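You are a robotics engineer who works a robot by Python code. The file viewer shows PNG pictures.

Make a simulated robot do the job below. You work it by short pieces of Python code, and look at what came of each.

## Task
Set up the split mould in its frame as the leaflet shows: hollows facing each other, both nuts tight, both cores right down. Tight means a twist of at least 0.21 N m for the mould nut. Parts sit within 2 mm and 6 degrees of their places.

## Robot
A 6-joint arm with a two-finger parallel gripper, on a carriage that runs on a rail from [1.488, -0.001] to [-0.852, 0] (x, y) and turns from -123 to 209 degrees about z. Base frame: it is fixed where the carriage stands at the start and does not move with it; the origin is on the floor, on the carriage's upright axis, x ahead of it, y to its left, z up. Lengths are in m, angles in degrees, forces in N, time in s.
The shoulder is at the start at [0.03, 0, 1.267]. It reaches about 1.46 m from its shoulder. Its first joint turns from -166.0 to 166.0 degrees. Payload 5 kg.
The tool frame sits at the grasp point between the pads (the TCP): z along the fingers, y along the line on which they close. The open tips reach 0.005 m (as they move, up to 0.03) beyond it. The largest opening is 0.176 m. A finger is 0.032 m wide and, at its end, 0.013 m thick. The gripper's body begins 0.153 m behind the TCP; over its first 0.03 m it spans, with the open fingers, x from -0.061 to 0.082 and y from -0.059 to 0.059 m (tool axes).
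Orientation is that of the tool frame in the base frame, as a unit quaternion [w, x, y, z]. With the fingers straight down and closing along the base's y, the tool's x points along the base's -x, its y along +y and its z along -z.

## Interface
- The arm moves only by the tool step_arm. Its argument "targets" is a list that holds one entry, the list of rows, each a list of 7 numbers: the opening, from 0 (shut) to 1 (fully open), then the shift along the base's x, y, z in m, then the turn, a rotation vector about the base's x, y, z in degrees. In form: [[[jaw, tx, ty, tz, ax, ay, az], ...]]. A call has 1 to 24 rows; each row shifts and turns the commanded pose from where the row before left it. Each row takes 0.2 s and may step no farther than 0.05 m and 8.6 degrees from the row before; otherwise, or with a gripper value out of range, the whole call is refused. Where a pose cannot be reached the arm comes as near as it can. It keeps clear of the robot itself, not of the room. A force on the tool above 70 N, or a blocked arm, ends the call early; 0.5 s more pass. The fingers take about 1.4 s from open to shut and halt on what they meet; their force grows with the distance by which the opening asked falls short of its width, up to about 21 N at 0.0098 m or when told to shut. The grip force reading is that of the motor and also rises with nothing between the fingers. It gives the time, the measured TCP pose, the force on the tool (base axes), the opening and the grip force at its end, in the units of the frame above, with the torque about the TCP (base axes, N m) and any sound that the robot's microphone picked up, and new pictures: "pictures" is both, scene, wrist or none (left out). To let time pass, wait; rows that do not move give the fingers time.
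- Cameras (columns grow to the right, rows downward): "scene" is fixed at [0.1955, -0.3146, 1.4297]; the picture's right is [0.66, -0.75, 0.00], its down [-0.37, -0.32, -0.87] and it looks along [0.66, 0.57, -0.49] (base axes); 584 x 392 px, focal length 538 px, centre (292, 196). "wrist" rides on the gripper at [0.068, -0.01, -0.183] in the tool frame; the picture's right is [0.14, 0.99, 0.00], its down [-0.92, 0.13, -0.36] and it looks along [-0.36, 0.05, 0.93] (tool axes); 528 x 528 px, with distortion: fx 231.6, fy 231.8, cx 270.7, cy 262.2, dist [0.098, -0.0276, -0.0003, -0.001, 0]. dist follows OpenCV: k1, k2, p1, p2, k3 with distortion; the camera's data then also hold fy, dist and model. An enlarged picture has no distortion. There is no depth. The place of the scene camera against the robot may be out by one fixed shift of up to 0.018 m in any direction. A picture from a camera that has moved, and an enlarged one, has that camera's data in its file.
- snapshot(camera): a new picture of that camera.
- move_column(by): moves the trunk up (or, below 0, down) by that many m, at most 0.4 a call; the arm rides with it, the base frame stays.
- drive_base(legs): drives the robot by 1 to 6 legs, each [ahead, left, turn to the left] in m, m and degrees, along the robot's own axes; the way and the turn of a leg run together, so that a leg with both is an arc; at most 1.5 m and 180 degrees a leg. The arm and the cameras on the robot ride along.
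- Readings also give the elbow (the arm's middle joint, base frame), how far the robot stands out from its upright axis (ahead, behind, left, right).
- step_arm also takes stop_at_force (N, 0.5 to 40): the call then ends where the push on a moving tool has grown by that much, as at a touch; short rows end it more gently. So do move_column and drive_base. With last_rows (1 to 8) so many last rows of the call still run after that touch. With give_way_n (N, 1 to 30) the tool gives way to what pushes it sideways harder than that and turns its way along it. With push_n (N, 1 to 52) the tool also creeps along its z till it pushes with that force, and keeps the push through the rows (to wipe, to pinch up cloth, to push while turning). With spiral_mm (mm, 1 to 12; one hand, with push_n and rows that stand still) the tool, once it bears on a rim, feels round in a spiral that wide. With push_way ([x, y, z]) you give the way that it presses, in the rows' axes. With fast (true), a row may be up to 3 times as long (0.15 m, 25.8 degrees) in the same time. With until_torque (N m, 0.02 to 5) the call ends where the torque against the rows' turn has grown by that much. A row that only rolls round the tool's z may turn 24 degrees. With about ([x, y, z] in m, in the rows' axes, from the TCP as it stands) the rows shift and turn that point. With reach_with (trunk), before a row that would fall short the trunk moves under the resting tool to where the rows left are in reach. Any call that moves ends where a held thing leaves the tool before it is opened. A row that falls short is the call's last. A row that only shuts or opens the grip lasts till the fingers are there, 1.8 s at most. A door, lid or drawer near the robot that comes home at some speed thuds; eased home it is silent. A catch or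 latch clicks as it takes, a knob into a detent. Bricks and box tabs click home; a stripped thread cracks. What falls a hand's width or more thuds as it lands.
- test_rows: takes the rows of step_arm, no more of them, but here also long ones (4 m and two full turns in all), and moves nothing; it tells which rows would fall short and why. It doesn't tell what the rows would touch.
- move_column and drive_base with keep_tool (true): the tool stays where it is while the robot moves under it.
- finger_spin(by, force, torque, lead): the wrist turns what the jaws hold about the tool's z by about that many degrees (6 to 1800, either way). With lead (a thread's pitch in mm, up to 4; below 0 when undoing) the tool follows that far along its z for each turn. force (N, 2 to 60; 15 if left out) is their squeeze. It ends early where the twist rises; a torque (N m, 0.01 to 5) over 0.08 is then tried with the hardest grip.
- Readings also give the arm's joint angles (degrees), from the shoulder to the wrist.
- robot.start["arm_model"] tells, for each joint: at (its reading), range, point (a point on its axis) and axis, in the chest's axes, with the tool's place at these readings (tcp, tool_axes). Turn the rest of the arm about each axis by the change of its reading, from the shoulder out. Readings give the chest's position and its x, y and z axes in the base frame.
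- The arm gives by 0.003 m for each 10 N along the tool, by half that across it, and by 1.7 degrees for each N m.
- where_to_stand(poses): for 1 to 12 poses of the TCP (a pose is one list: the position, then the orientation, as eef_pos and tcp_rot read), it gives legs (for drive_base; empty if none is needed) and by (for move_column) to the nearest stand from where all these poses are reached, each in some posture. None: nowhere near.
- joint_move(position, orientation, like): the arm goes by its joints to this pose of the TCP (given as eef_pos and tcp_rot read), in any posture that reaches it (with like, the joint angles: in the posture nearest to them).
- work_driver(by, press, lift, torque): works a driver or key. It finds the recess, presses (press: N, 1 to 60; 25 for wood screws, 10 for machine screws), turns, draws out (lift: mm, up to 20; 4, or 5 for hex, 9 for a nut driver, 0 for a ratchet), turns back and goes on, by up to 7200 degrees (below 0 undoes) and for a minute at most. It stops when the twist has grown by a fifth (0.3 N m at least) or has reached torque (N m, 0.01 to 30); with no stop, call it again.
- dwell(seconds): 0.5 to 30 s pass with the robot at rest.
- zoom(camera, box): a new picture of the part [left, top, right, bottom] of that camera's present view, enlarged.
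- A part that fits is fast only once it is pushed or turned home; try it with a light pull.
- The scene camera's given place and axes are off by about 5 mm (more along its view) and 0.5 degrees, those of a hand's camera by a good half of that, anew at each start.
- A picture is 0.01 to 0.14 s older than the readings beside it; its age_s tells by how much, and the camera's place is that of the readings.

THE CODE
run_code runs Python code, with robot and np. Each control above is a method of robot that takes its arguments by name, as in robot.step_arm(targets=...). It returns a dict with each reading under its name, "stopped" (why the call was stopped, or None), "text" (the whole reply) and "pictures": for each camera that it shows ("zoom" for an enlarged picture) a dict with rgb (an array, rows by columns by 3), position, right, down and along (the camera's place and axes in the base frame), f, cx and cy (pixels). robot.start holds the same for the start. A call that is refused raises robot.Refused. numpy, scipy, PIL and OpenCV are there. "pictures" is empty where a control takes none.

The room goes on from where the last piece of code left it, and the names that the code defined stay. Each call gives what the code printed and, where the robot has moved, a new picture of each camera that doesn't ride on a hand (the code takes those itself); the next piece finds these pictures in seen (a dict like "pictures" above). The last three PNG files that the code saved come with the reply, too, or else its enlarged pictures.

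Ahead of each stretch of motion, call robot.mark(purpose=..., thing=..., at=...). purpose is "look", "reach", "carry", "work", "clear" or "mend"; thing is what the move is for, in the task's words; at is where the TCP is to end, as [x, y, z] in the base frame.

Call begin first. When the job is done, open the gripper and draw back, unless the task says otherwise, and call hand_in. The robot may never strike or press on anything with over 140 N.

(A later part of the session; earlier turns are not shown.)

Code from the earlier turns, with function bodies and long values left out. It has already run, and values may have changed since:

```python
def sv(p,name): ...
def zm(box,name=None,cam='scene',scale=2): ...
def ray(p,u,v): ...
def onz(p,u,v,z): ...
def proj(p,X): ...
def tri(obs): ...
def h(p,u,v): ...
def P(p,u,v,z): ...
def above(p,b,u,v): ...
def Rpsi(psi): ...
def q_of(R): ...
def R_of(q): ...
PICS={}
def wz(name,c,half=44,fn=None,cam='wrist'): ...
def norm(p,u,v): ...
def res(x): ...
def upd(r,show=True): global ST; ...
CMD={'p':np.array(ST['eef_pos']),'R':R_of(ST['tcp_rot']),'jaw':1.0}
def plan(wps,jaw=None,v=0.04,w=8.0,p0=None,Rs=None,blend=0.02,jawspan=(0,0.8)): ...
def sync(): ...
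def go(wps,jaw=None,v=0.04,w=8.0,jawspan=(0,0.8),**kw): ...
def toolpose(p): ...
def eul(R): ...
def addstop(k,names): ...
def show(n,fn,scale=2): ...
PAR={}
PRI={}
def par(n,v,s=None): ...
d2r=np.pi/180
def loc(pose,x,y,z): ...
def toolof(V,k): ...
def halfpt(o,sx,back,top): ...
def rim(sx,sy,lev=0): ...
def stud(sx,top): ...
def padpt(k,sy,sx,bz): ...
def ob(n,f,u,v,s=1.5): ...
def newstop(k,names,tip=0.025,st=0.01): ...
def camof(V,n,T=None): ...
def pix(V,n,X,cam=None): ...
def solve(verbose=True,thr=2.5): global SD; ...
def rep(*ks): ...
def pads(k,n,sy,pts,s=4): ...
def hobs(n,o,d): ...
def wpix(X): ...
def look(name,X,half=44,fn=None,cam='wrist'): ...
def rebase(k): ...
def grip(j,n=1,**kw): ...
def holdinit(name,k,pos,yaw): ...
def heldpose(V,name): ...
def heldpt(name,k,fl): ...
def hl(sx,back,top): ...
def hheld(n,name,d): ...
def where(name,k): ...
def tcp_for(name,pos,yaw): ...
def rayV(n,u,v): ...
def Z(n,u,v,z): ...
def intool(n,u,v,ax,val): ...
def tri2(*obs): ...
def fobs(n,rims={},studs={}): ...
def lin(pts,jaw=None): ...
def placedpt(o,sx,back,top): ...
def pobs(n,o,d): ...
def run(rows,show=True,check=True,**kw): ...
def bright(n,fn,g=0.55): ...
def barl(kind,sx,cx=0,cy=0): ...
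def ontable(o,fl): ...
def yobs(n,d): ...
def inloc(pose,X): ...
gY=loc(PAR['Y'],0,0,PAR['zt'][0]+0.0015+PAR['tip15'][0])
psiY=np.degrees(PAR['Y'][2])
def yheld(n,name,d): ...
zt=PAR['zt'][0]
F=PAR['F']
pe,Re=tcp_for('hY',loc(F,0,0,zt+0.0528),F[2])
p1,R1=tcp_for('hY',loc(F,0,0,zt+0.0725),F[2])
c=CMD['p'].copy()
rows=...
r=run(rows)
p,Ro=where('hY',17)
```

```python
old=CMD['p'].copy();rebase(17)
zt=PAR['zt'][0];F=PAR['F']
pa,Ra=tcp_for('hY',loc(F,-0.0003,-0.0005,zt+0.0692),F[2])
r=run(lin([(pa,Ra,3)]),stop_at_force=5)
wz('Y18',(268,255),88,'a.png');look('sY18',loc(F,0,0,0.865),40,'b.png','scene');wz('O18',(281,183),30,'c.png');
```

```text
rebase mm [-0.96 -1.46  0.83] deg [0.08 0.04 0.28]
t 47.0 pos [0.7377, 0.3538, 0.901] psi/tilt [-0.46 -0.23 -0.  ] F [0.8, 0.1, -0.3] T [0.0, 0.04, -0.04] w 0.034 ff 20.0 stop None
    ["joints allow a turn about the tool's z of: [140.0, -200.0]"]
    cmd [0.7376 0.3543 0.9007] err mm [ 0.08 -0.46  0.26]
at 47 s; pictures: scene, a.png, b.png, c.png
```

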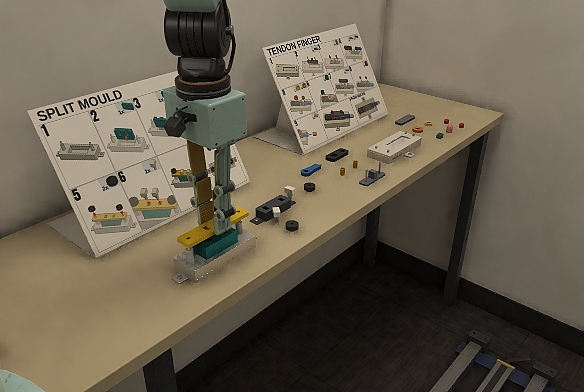

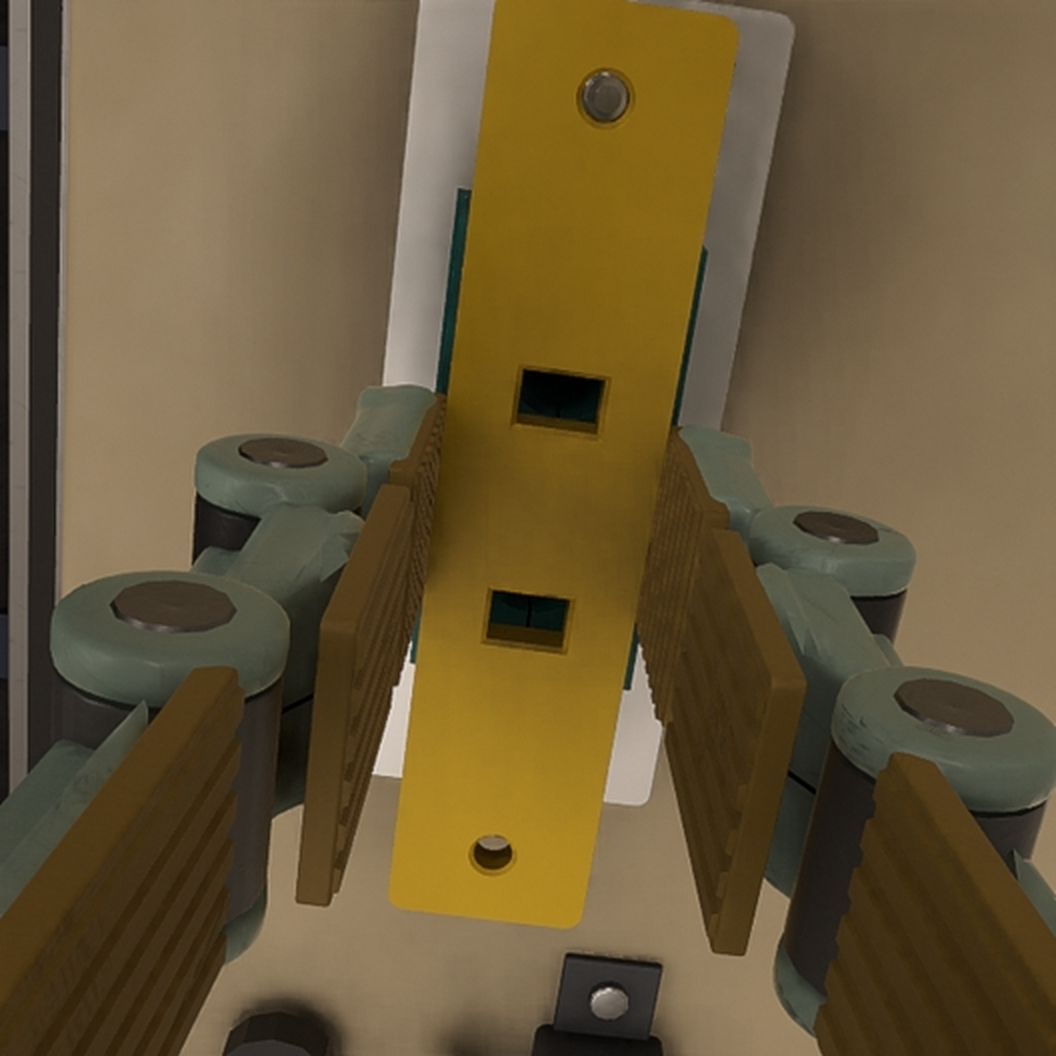

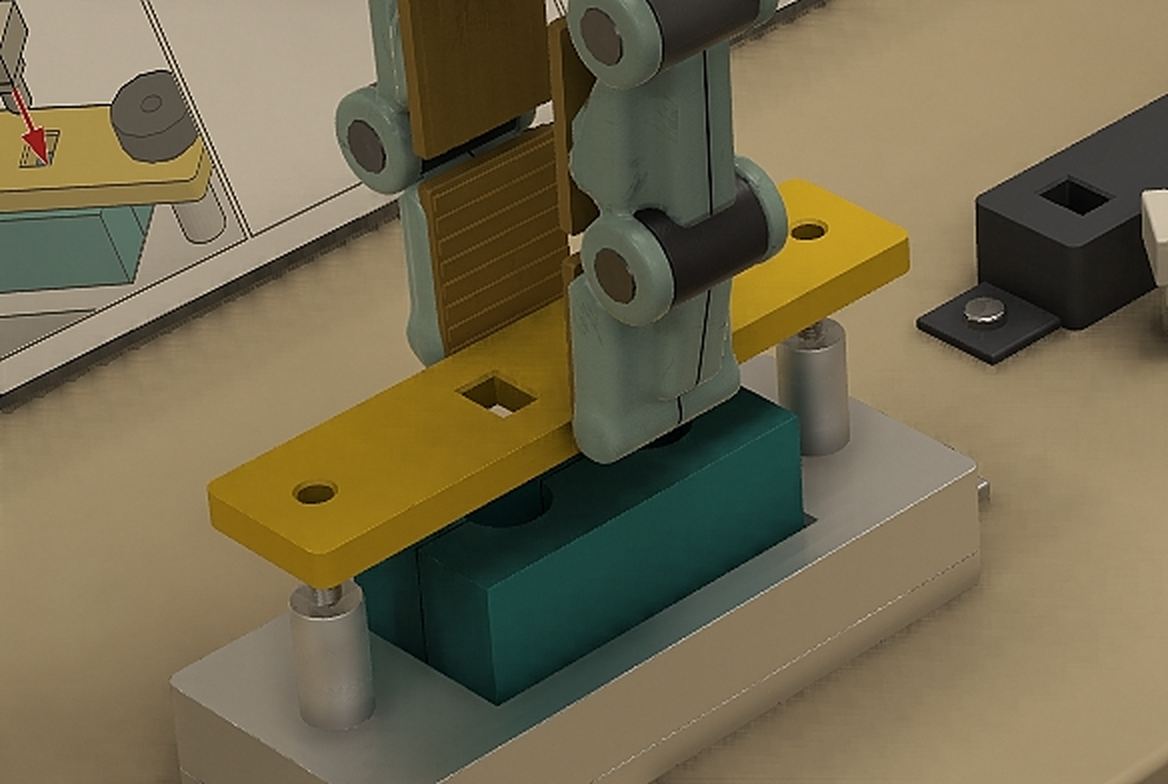

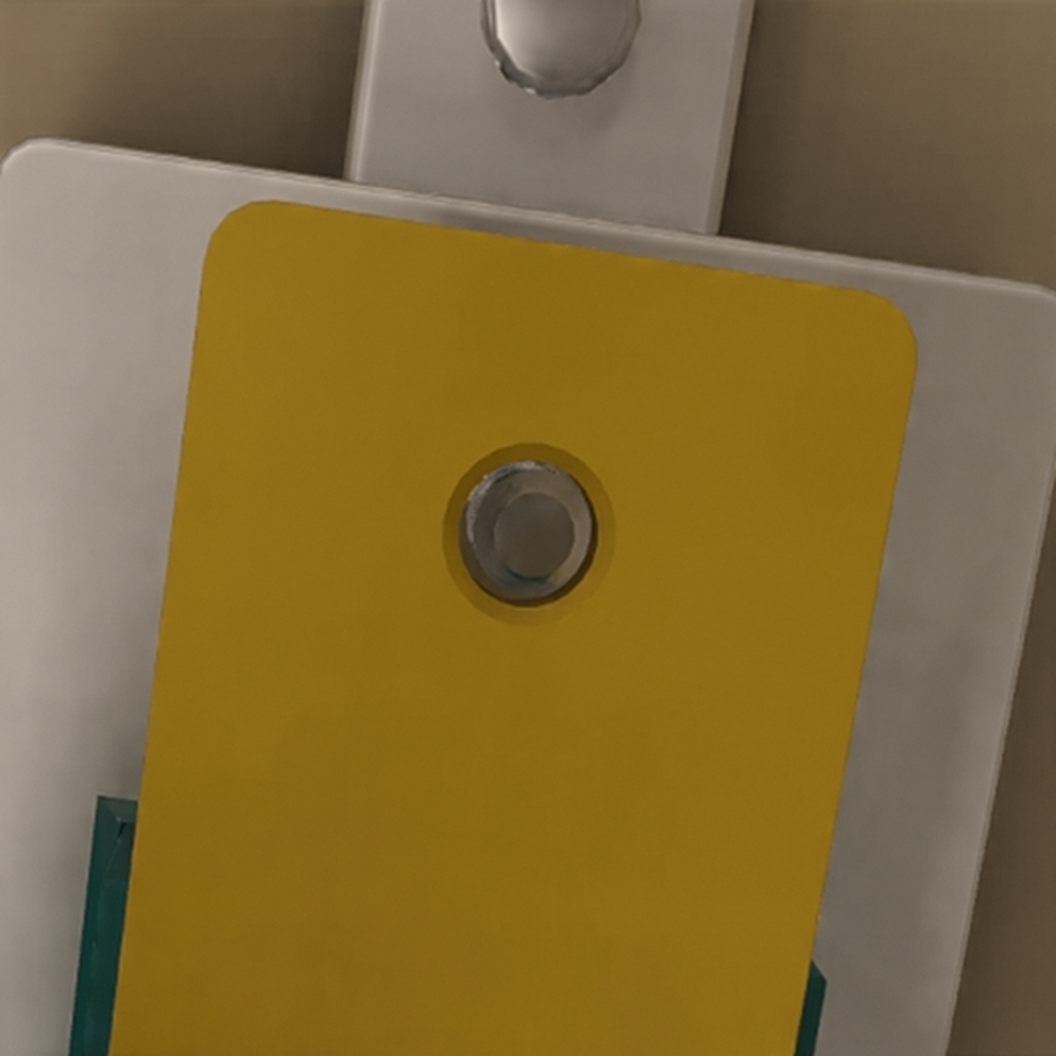

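```python
newstop(18,['Y18','sY18','O18'],.0296)
yheld('O18','hY',{('o',-1):(529,534)})
yheld('sY18','hY',{('o',-1):(315,492),('o',1):(808,230),('r',-1,-1,1):(456,392),('r',-1,1,1):(493,371),('r',-1,1,-1):(543,397),('r',-1,-1,-1):(507,418)})
fobs('O18',{(-1,-1):(97,795)},{(-1,1):(534,535)})
pobs('Y18','Ap',{(1,1,1):(409,662)});pobs('Y18','Bq',{(-1,1,1):(630,689)})
solve(thr=3.4);p,Ro=where('hY',18);print((toolof(PAR,18)[0]-CMD['p'])*1000)
e=[(p+Ro.apply([sx*.062,0,0])-loc(PAR['F'],sx*.062,0,PAR['zt'][0]+PAR['Fd'][5]))*1000 for sx in(-1,1)];print(e)
assert np.abs(np.array(e)[:,:2]).max()<1.5
rebase(18);zt=PAR['zt'][0];F=PAR['F']
pa,Ra=tcp_for('hY',loc(F,0,0,zt+0.0678),F[2]-0.002)
pb,_=tcp_for('hY',loc(F,0,0,zt+0.064),F[2]);pc,_=tcp_for('hY',loc(F,0,0,zt+0.0545),F[2]);pd,_=tcp_for('hY',loc(F,0,0,zt+0.0518),F[2])
r=run(lin([(pa,Ra,2),(pb,Ra,3),(pc,Ra,3),(pd,Ra,2)]),stop_at_force=7);print(pd)
wz('Y19',(268,255),88,'a.png');look('sY19',loc(F,0,0,0.865),40,'b.png','scene');
```

```text
rms 0.7148083101236322 cost 237.67292050969894
tool [0.7375 0.3539 0.9012] [-0.2682 -0.3171  0.0726] | obj [737.62 354.03 868.54] yaw -0.2 up [-0.27 -0.02]
[-0.0836 -0.3306  0.4593]
[array([-0.2332, -0.5971,  1.4642]), array([-0.2353, -1.0232,  2.049 ])]
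rebase mm [-0.08 -0.33  0.46] deg [ 0.04 -0.27 -0.23]
t 49.2 pos [0.7386, 0.3549, 0.8852] psi/tilt [-0.11  0.   -0.11] F [-1.1, -2.2, 6.1] T [-0.06, 0.02, 0.03] w 0.034 ff 20.4 stop None
    ["joints allow a turn about the tool's z of: [140.0, -200.0]"]
    cmd [0.7379 0.3547 0.8834] err mm [0.67 0.15 1.85]
[0.7379 0.3547 0.8834]
at 49 s; pictures: scene, a.png, b.png
```

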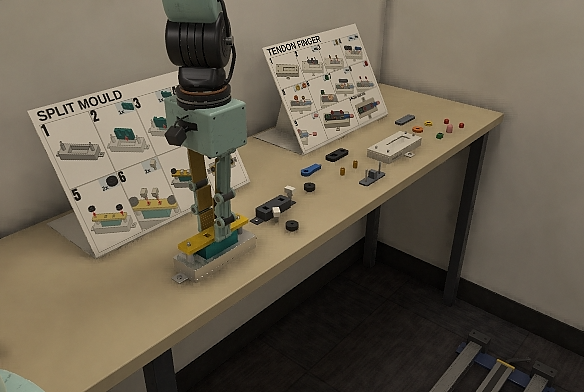

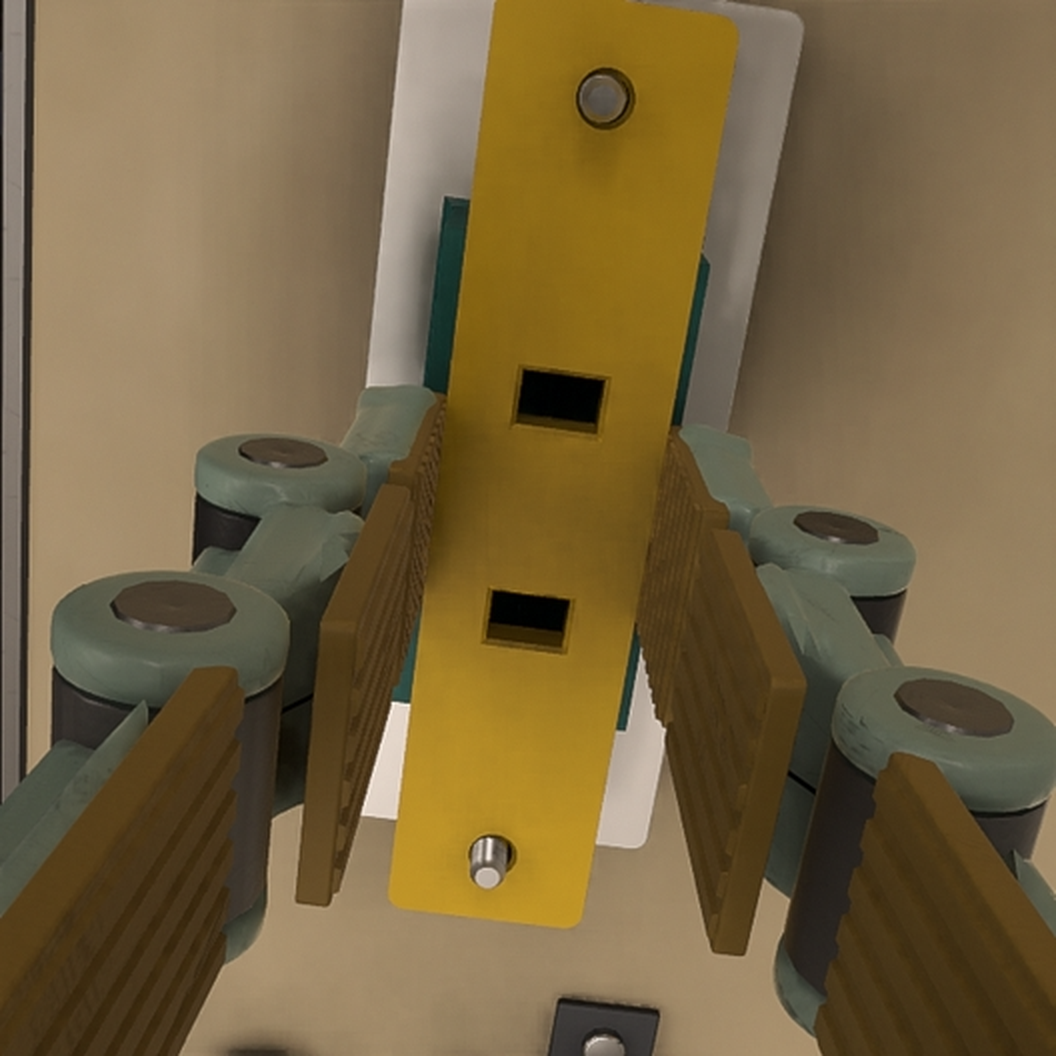

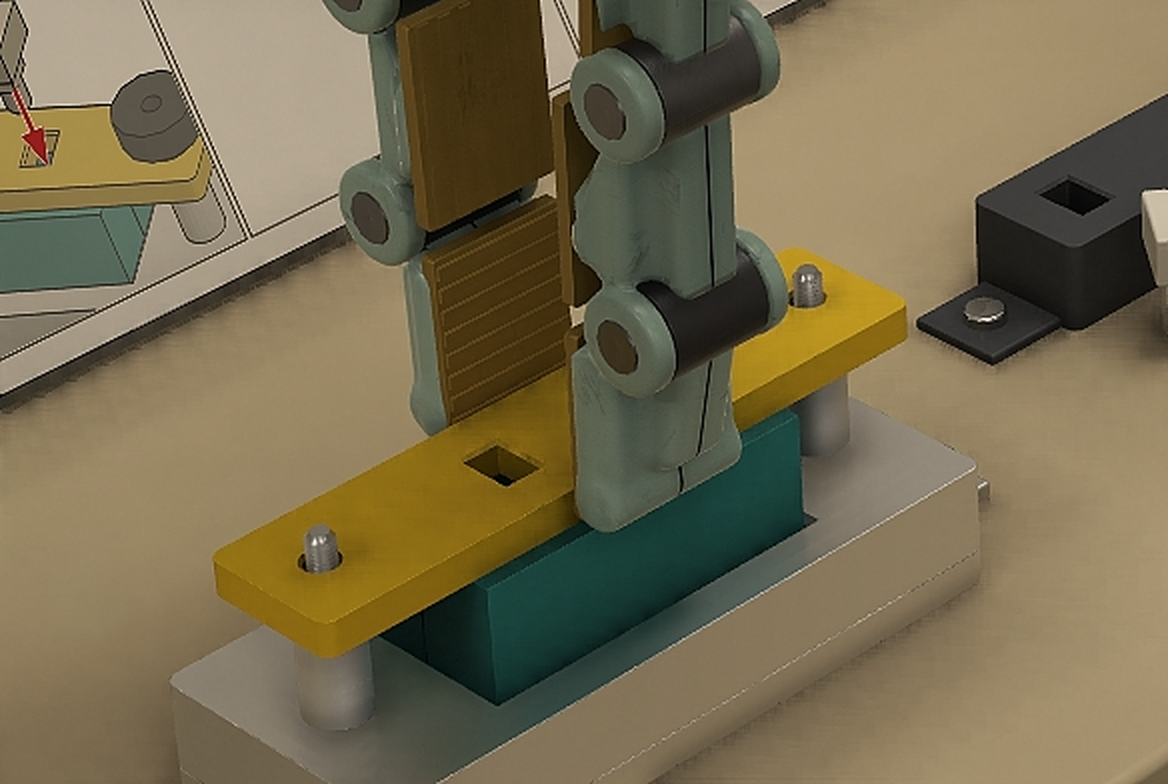

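```python
zt=PAR['zt'][0]
n1,e=tri2(('N7',540,262),('sC',665,595));print('nut1',n1,e,n1[2]-zt)
vs=np.array([Z('N7',u,v,n1[2])-n1 for u,v in [(519,101),(595,128),(659,193),(688,276),(679,354),(633,404),(562,418),(486,391),(423,328),(392,247),(399,171),(446,116)]])
print(np.hypot(vs[:,0],vs[:,1])*1000,np.degrees(np.arctan2(vs[:,1],vs[:,0])))
def zabove(n,b,u,v):
    o,d=rayV(n,u,v);t=np.dot(b[:2]-o[:2],d[:2])/np.dot(d[:2],d[:2]);return (o+t*d)[2]
b=Z('sC',654,636,n1[2]);print('knob bottom',zabove('sC',b,654,684)-zt)
print('hole dia',np.linalg.norm(Z('sC',647,595,n1[2])-Z('sC',684,595,n1[2])))
n2=Z('sC',867,151,n1[2]);print('nut2',n2)
C=[tri2(('N7',)+a,('sC',)+b) for a,b in [((483,628),(532,461)),((601,731),(454,466)),((480,889),(438,409)),((357,786),(514,404))]];print(C)
C1=np.array([c[0] for c in C]);zc=C1[:,2].mean();print('core1',C1.mean(0),zc-zt,[np.linalg.norm(C1[i]-C1[i-1]) for i in range(4)])
C2=np.array([Z('sC',u,v,zc) for u,v in [(578,181),(667,212),(707,186),(617,155)]]);print('core2',C2,C2.mean(0))
print('head bottom',zabove('sC',C2[1],666,262)-zt,'key bottom',zabove('sC',C2.mean(0)+[-.004,-.006,0],655,283)-zt)
rk=tri2(('N7',712,938),('sC',357,478));print('rack',rk,rk[0][2]-zt,[Z('sC',u,v,rk[0][2]) for u,v in [(240,417),(656,313),(536,258)]])
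print('blue link',Z('sC',820,50,zt),Z('sC',766,30,zt),Z('sC',880,35,zt))
look('sN1',n1-[0,0,.007],14,'a.png','scene');look('sN2',n2-[0,0,.007],14,'b.png','scene');look('sK2',C2.mean(0)-[0,0,.015],16,'c.png','scene');
```

```text
nut1 [0.9112 0.3119 0.8137] [0.13 0.13] 0.014776638492726368
[14.0071 14.0324 13.9871 13.8175 13.9824 13.9624 13.9941 14.0649 14.0788 14.047  14.0943 14.0264] [ -87.1925 -116.0698 -146.4849 -177.109   152.2333  122.7597   92.3226   62.3501   31.9737    2.0211  -26.8423  -57.0752]
knob bottom 0.0045119735942795725
hole dia 0.006722146909352766
nut2 [1.0677 0.3934 0.8137]
[(array([0.9103, 0.3441, 0.8293]), array([0.34, 0.34])), (array([0.8988, 0.3523, 0.8304]), array([0.23, 0.23])), (array([0.9127, 0.3694, 0.8296]), array([0.03, 0.03])), (array([0.9241, 0.361 , 0.8288]), array([0.18, 0.18]))]
core1 [0.9115 0.3567 0.8295] 0.03063105821665979 [np.float64(0.021857302862100535), np.float64(0.014126139955971447), np.float64(0.022047806857470882), np.float64(0.014245040442001818)]
core2 [[0.9965 0.4095 0.8295]
 [0.9986 0.3879 0.8295]
 [1.012  0.3891 0.8295]
 [1.0099 0.411  0.8295]] [1.0043 0.3994 0.8295]
head bottom 0.019370711703353694 key bottom 0.01189362251271564
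rack (array([0.8958, 0.374 , 0.8204]), array([0.25, 0.25])) 0.02156050087673822 [array([0.8969, 0.4058, 0.8204]), array([0.979 , 0.3735, 0.8204]), array([0.9797, 0.4056, 0.8204])]
blue link [1.1185 0.4481 0.7989] [1.118  0.463  0.7989] [1.1328 0.4429 0.7989]
at 49 s; pictures: a.png, b.png, c.png
```

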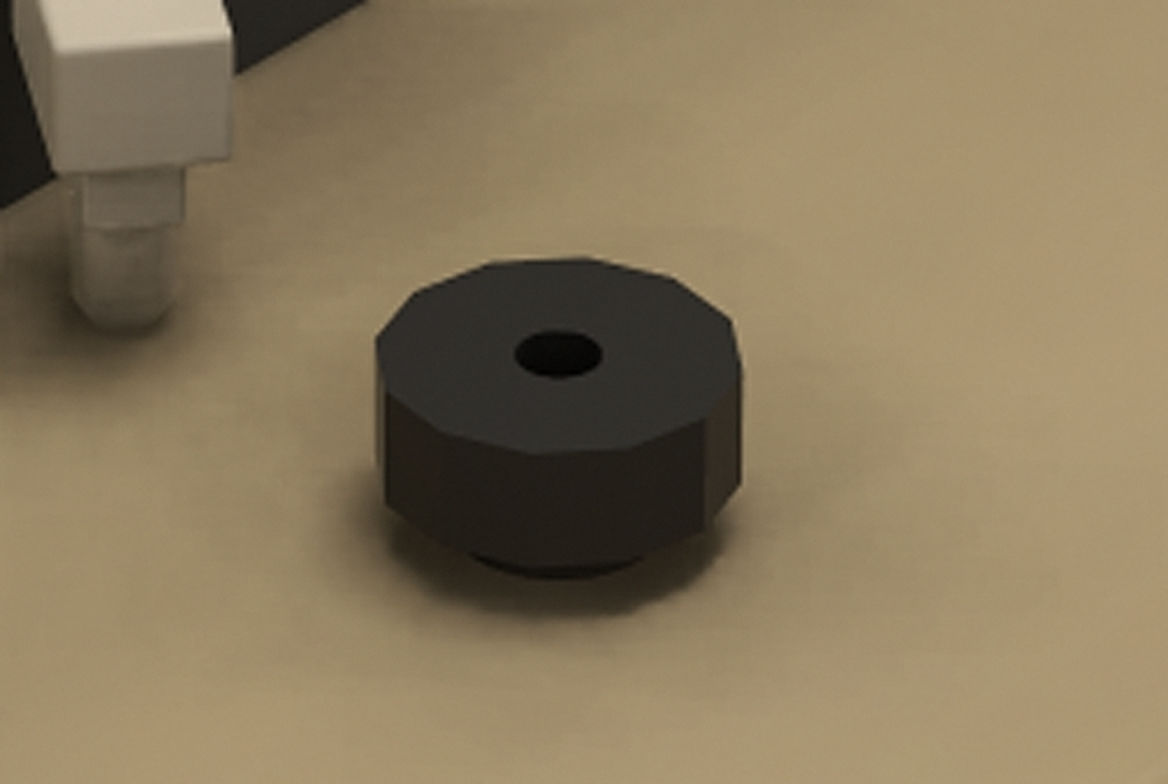

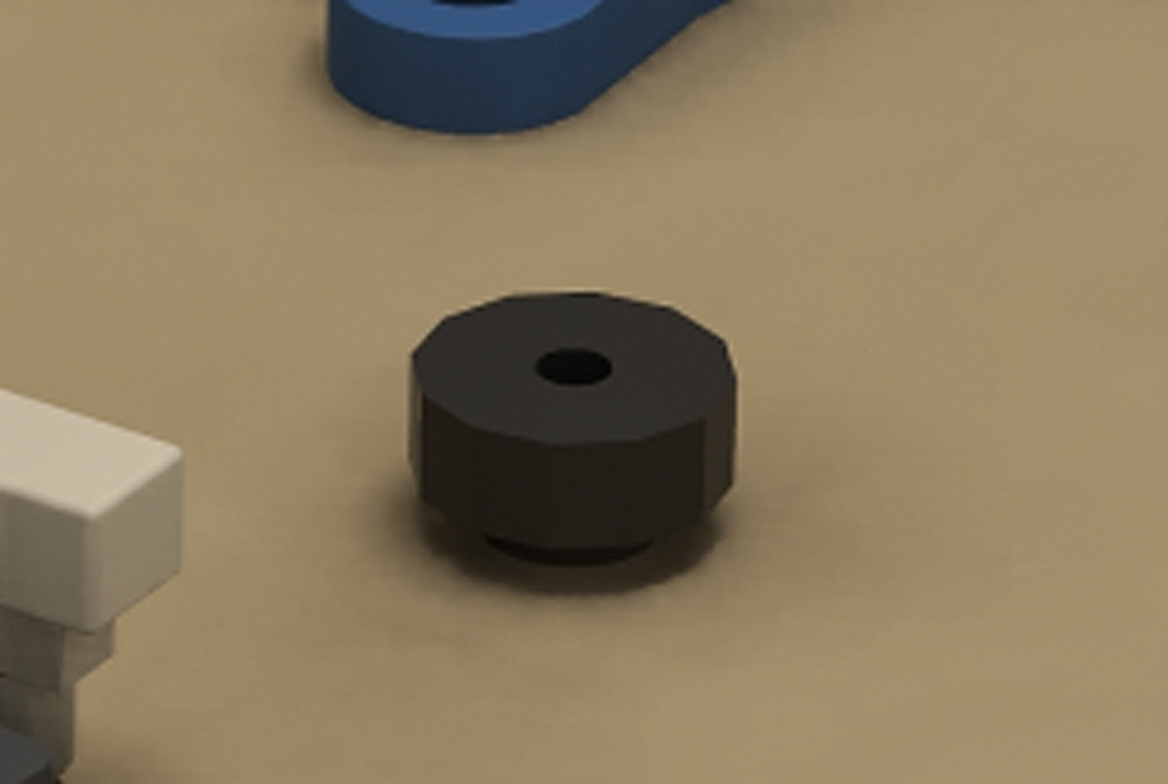

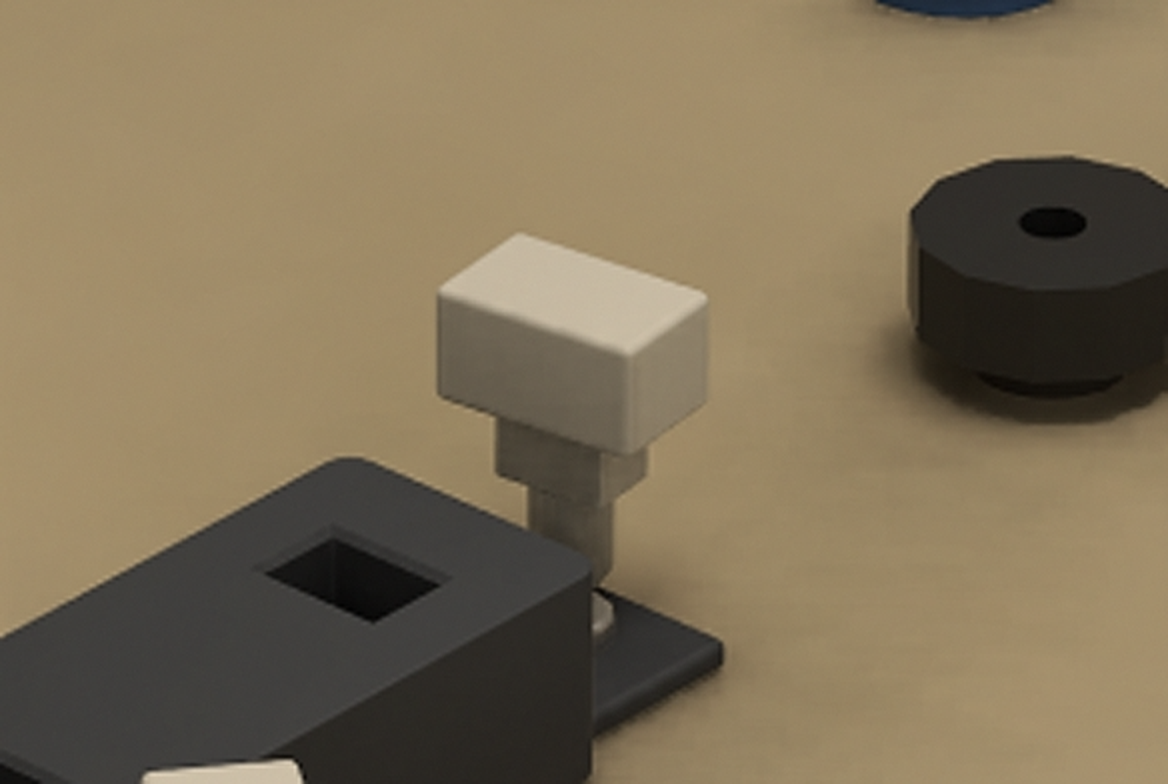

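```python
c=CMD['p'].copy()
robot.mark(purpose='clear',thing='yellow clamp bar',at=list(map(float,c+[0,0,0.025])))
r=run([[0.235,0,0,0,0,0,0]])
gN=np.array([n1[0],n1[1],zt+0.0035+0.0293])
robot.mark(purpose='reach',thing='first mould nut',at=list(map(float,gN)))
rows=plan([(c+[0,0,0.028],None),([0.85,0.328,0.912],55),([gN[0]-0.004,gN[1],0.885],77.8),(gN+[0,0,0.018],77.8)],v=0.03)
r=run(rows)
look('N20',n1+[0,0.02,0],60,'a.png');look('sN20',n1+[0,0.02,0.015],30,'b.png','scene');look('F20',loc(F,0.03,0,0.86),70,'c.png');
```

```text
t 50.4 pos [0.7387, 0.3548, 0.8852] psi/tilt [-0.11  0.   -0.11] F [0.5, 0.6, 0.1] T [0.0, 0.01, 0.03] w 0.0416 ff 0.0 stop None
    ['mean force: [0.32, -0.02, 0.15]', "joints allow a turn about the tool's z of: [140.0, -200.0]"]
    cmd [0.7379 0.3547 0.8834] err mm [0.77 0.05 1.85]
t 53.6 pos [0.912, 0.3144, 0.8475] psi/tilt [77.91  0.25 -0.05] F [0.4, 0.5, -0.4] T [-0.01, 0.0, 0.0] w 0.0416 ff 0.0 stop None
    ["joints allow a turn about the tool's z of: [220.0, -110.0]"]
    cmd [0.9112 0.3119 0.8497] err mm [ 0.8   2.54 -2.19]
at 54 s; pictures: scene, a.png, b.png, c.png
```

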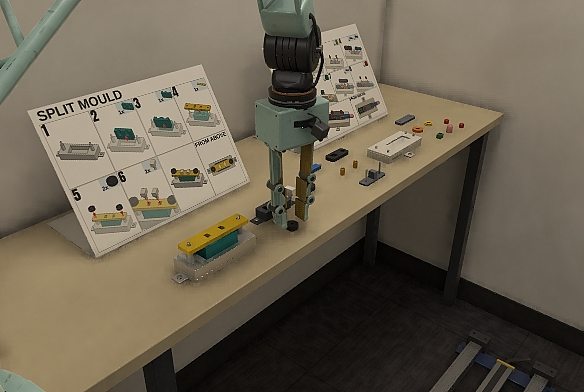

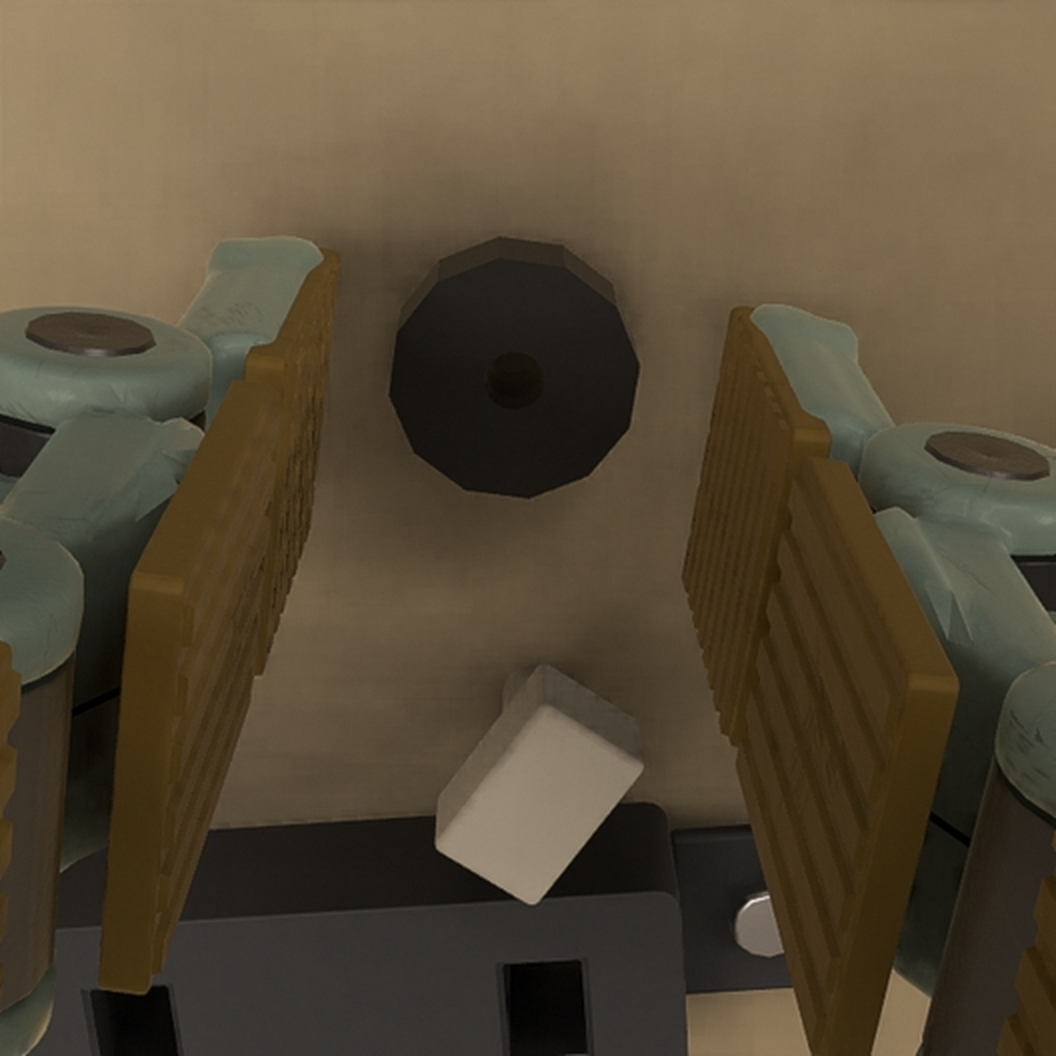

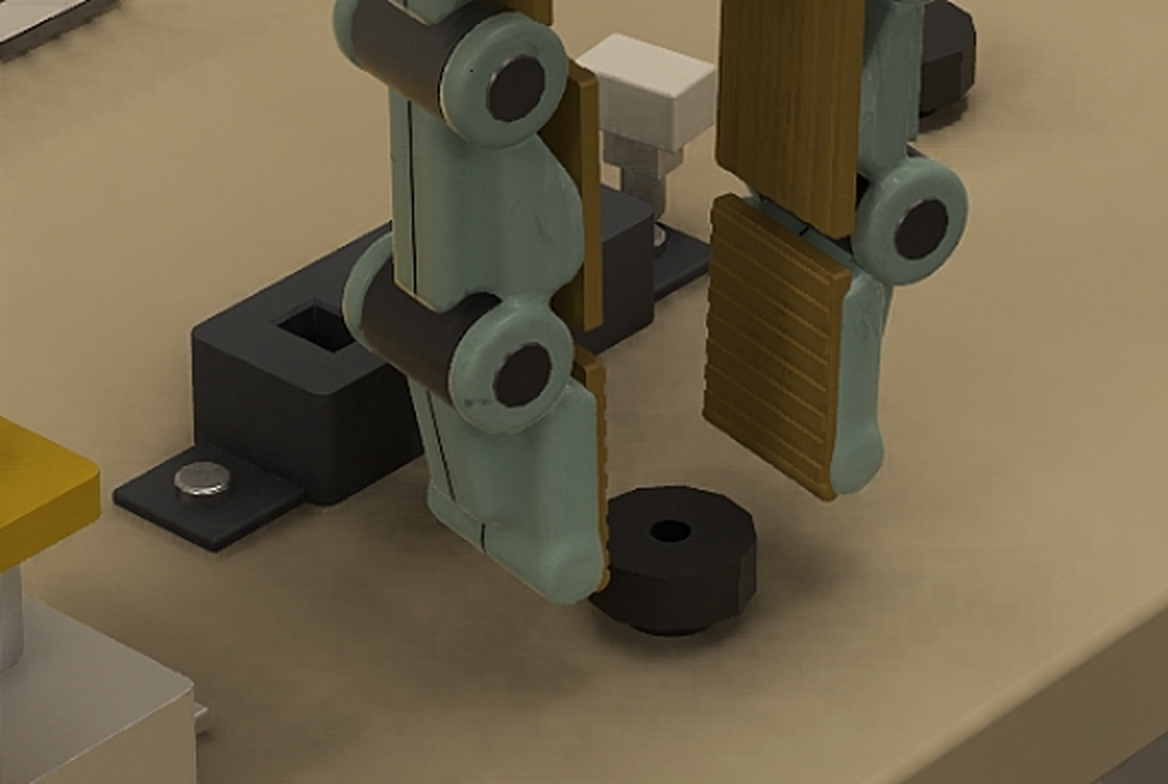

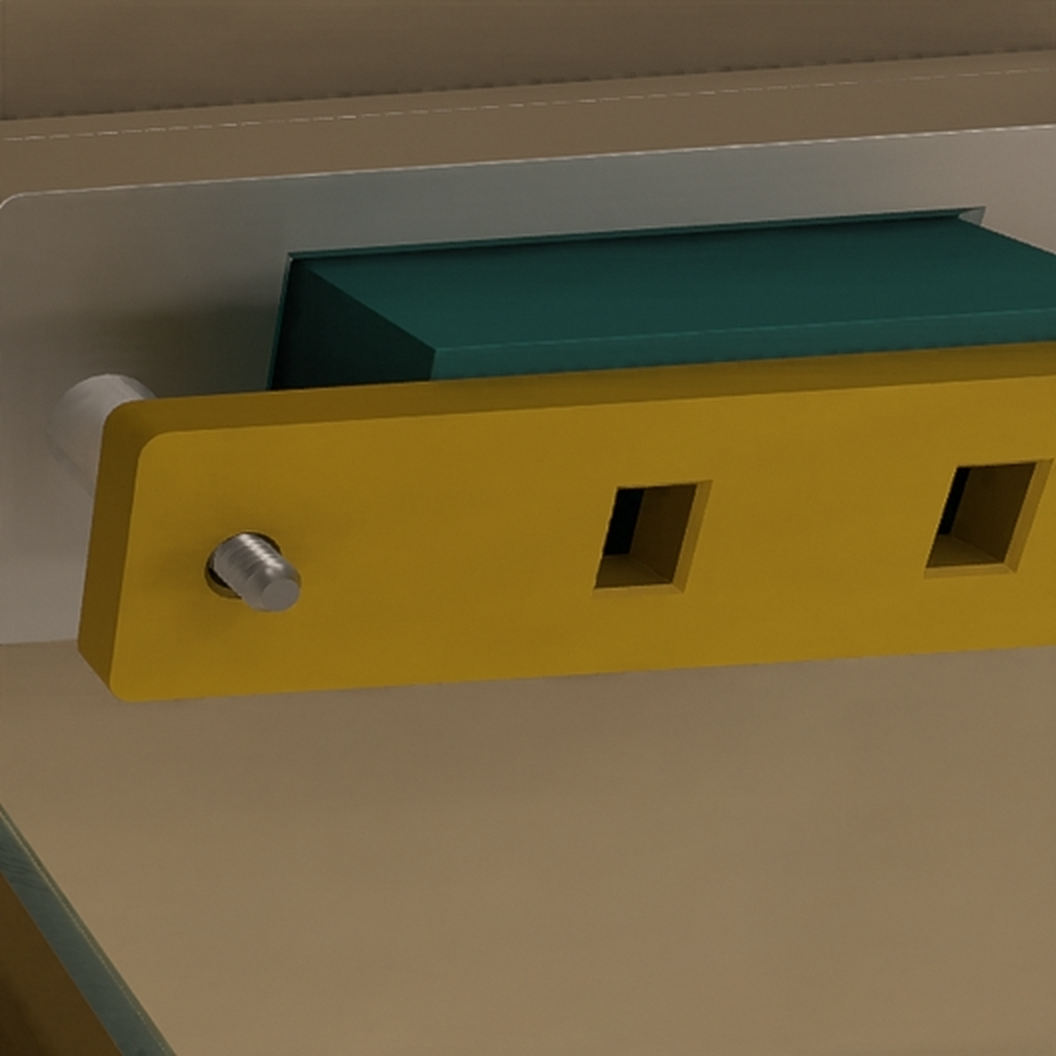

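```python
look('K20',[1.035,0.397,0.82],44,'a.png')
newstop(20,['N20','sN20','F20','K20'],.0299)
par('N1',[n1[0],n1[1],2.8*d2r],1);par('Nd',[.014,.0148],.002)
def nutl(k): 
    if k is None: return lambda V:np.array([0,0,V['Nd'][1]])
    return lambda V:np.array([V['Nd'][0]*np.cos(k*np.pi/6),V['Nd'][0]*np.sin(k*np.pi/6),V['Nd'][1]])
for i,uv in enumerate([(519,101),(595,128),(659,193),(688,276),(679,354),(633,404),(562,418),(486,391),(423,328),(392,247),(399,171),(446,116)]):
    if i%2==0: ob('N7',ontable('N1',nutl(-3-i)),*uv,2)
for i,uv in enumerate([(501,257),(566,266),(617,307),(639,367),(630,428),(590,477),(531,498),(467,490),(416,453),(389,395),(398,332),(439,280)]):
    if i%2==0 or i in(3,9): ob('N20',ontable('N1',nutl(-3-i)),*uv,1.5)
ob('sC',ontable('N1',nutl(None)),665,595);ob('sN20',ontable('N1',nutl(None)),670,530);ob('sN1',ontable('N1',nutl(None)),558,354,2.5)
pads(20,'N20',-1,[(342,256)],3);pads(20,'N20',1,[(731,309),(681,578)],3)
pads(20,'sN20',-1,[(826,502),(702,416),(835,278),(712,202)],2.5)
par('Yp',[F[0],F[1],0],1);par('Yz',[0],.001)
def onbar(o,fl):
    def f(V,T):
        q=fl(V);return loc(V[o],q[0],q[1],V['zt'][0]+V['Fd'][6]+V['half'][2]+V['Yz'][0]+q[2])
    return f
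def ypobs(n,o,d):
    for k,uv in d.items(): ob(n,onbar(o,barl(*k)),*uv)
ypobs('F20','Yp',{('r',1,1,-1):(617,487),('r',1,-1,-1):(713,480),('r',1,-1,1):(684,592),('r',1,1,1):(592,597),('r',-1,1,-1):(957,467),('r',-1,-1,1):(1018,573),('r',-1,1,1):(924,578)})
fobs('F20',{(1,-1):(289,253),(-1,-1):(986,206)},{(1,1):(281,595)});pobs('F20','Ap',{(1,1,1):(436,350)})
ypobs('sY19','Yp',{('r',-1,-1,1):(461,463),('r',-1,1,1):(497,442),('r',-1,1,-1):(545,467),('r',-1,-1,-1):(509,488)})
solve(thr=3.4);rep('N1','Nd','Yp','Yz','F','tip20','zt','wc');t,R=toolof(PAR,20);print(t,eul(R),(t-CMD['p'])*1000)
```

```text
rms 0.7364418609462489 cost 269.77440545251795
N1 [911.2  311.73  47.21] +- [0.28 0.25 3.61]
Nd [13.99 14.78] +- [0.05 0.34]
Yp [737.79 355.5    0.73] +- [0.2  0.2  3.89]
Yz [0.41] +- [0.3]
F [737.86 354.82  -0.19] +- [0.16 0.15 0.97]
tip20 [30.27 -0.03 -0.34] +- [0.8  0.26 0.25]
zt [798.71] +- [0.77]
wc [-0.53  5.59  0.14  1.25  0.22  0.4 ] +- [0.75 0.81 0.75 0.2  0.21 0.74]
[0.9114 0.3146 0.8481] [77.8964  0.2557 -0.058 ] [ 0.1897  2.7426 -1.569 ]
at 54 s; pictures: a.png
```

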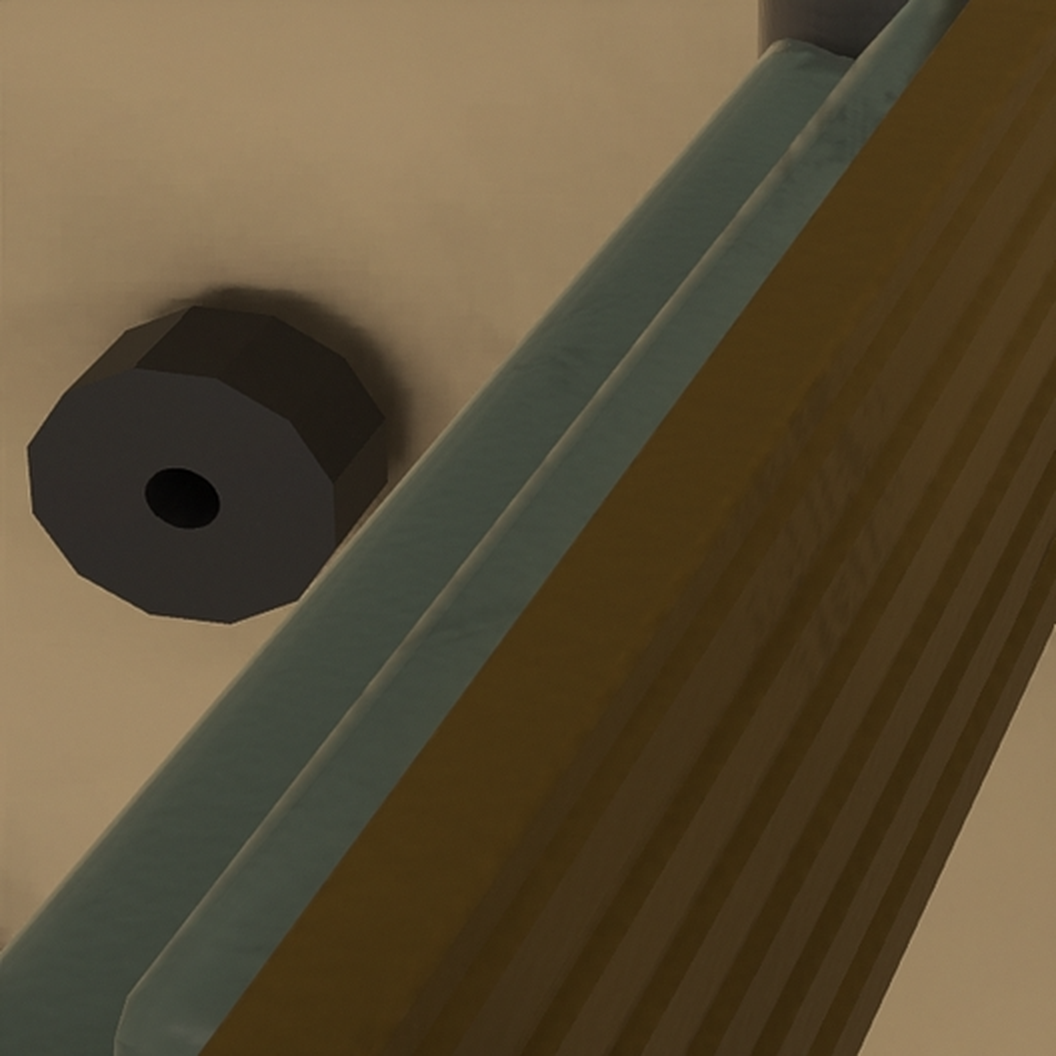

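```python
rebase(20);zt=PAR['zt'][0]
gN=np.array([PAR['N1'][0],PAR['N1'][1]+0.0003,zt+0.0038+0.0295])
r=run(lin([(gN+[0,0,0.005],Rpsi(77.7),2),(gN,Rpsi(77.7),2)],jaw=0.205),stop_at_force=6)
wz('N21',(268,262),50,'a.png');look('sN21',n1+[0,0.02,0.015],30,'b.png','scene');
```

```text
rebase mm [ 0.19  2.74 -1.57] deg [-0.06  0.26  0.1 ]
t 54.8 pos [0.9124, 0.3105, 0.8332] psi/tilt [77.34 -0.39 -0.13] F [0.7, 1.3, -1.3] T [0.0, 0.0, 0.01] w 0.0356 ff 0.0 stop None
    ["joints allow a turn about the tool's z of: [220.0, -120.0]"]
    cmd [0.9112 0.312  0.832 ] err mm [ 1.2  -1.53  1.19]
at 55 s; pictures: scene, a.png, b.png
```

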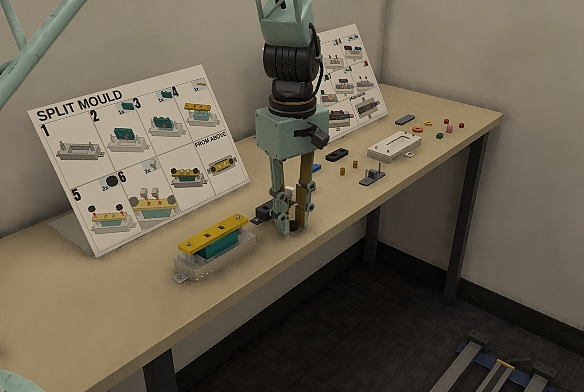

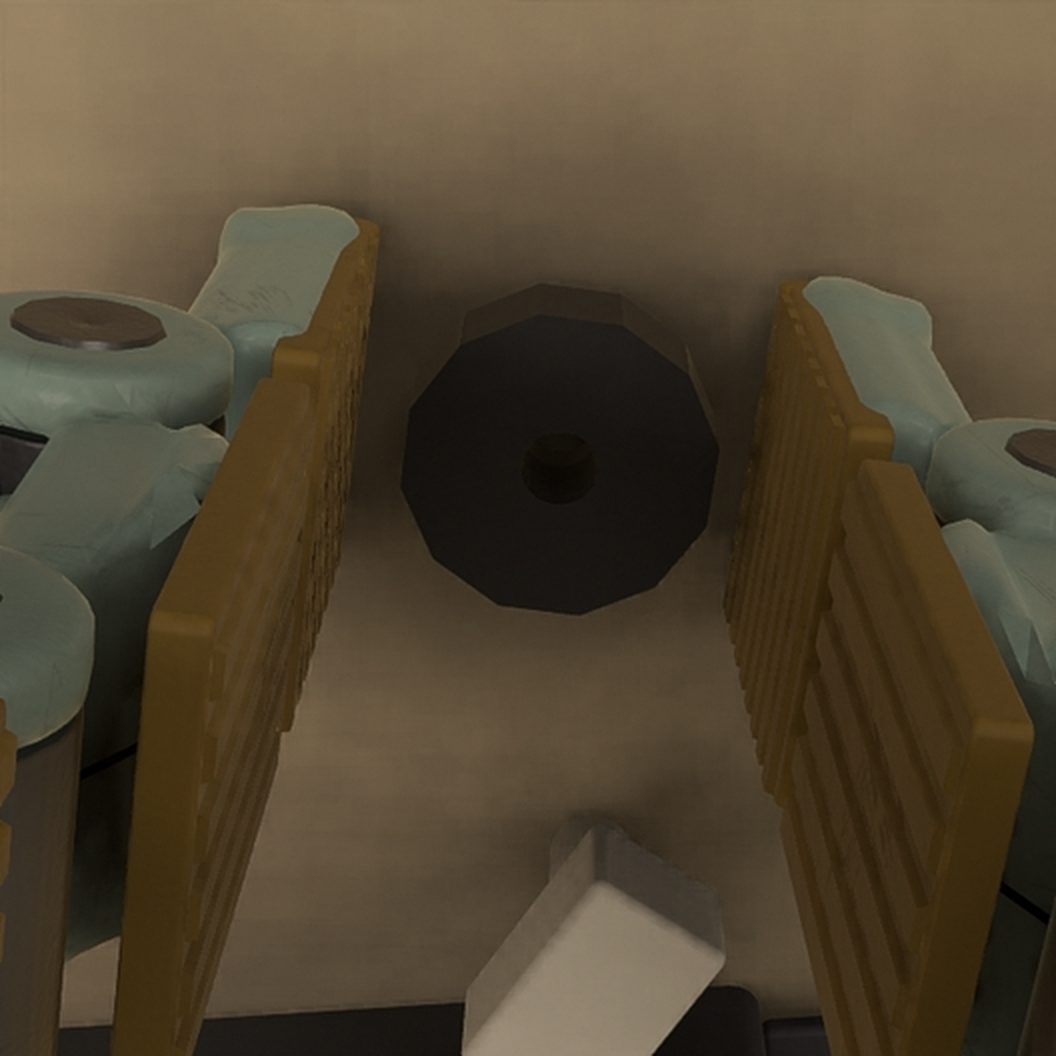

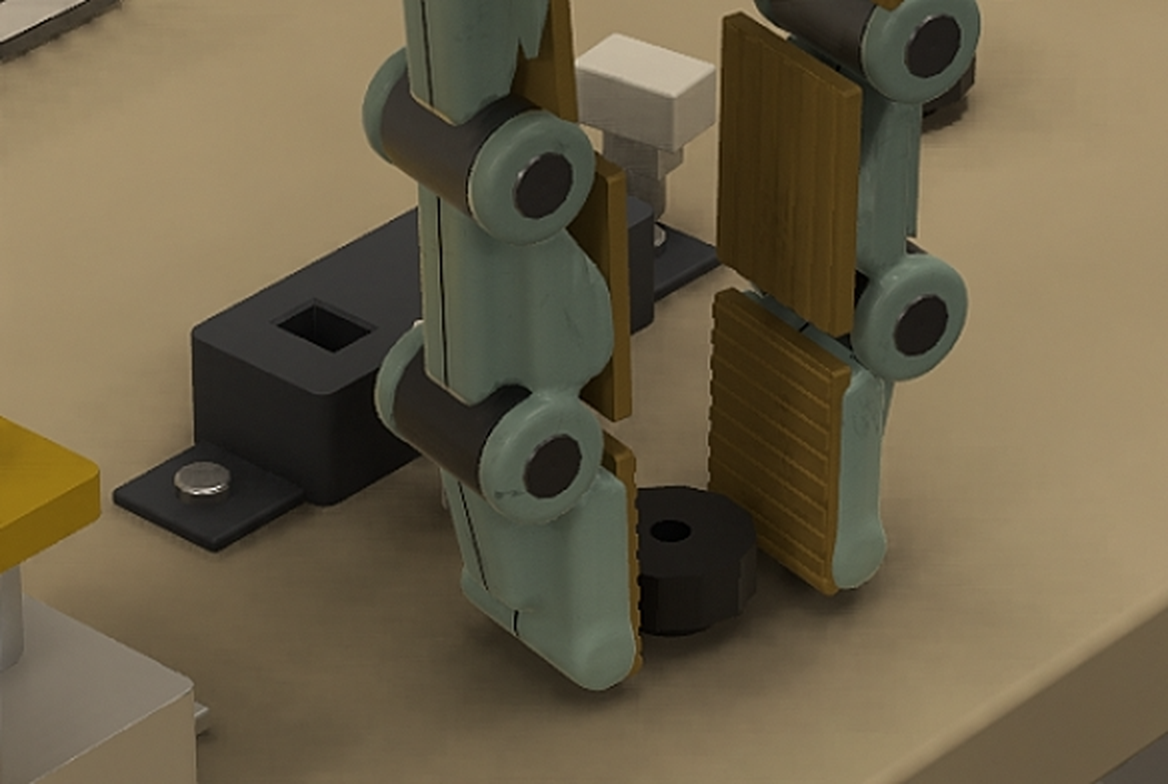

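```python
newstop(21,['N21','sN21'],.0297)
for i,uv in enumerate([(539,314),(623,324),(689,374),(719,449),(708,527),(657,587),(581,616),(499,607),(434,562),(401,490),(410,411),(460,345)]):
    if i%2==0 or i in(3,9): ob('N21',ontable('N1',nutl(-3-i)),*uv,1.8)
pads(21,'N21',-1,[(380,226)],3.5);pads(21,'N21',1,[(781,283),(724,606)],3.5)
pads(21,'sN21',-1,[(827,595),None,(834,376),(713,296)],2.5)
solve(thr=3.4);t,R=toolof(PAR,21);print(t,eul(R),'nut in tool',R.inv().apply(np.r_[PAR['N1'][:2],PAR['zt'][0]+.01]-t)*1000)
rebase(21);zt=PAR['zt'][0]
gN=np.array([PAR['N1'][0],PAR['N1'][1],zt+0.0040+0.0295])
r=run(lin([(gN,Rpsi(77.7),2)],jaw=0.185)+[[0.05,0,0,0,0,0,0]])
wz('N22',(268,262),50);bright('N22','a.png');look('sN22',n1+[0,0.02,0.015],30,'b.png','scene');
```

```text
rms 0.7379441232920325 cost 280.51178881023236
[0.9114 0.3105 0.8328] [77.3279 -0.4124 -0.1032] nut in tool [-1.1194  0.5404 24.1225]
rebase mm [ 0.19 -1.5   0.78] deg [-0.1  -0.41 -0.37]
t 56.0 pos [0.9124, 0.3118, 0.8324] psi/tilt [77.91  0.05  0.25] F [-0.2, 0.0, 0.3] T [0.03, -0.03, -0.02] w 0.0277 ff 20.0 stop None
    ["joints allow a turn about the tool's z of: [220.0, -110.0]"]
    cmd [0.9113 0.3117 0.8322] err mm [1.12 0.1  0.24]
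at 56 s; pictures: scene, a.png, b.png
```

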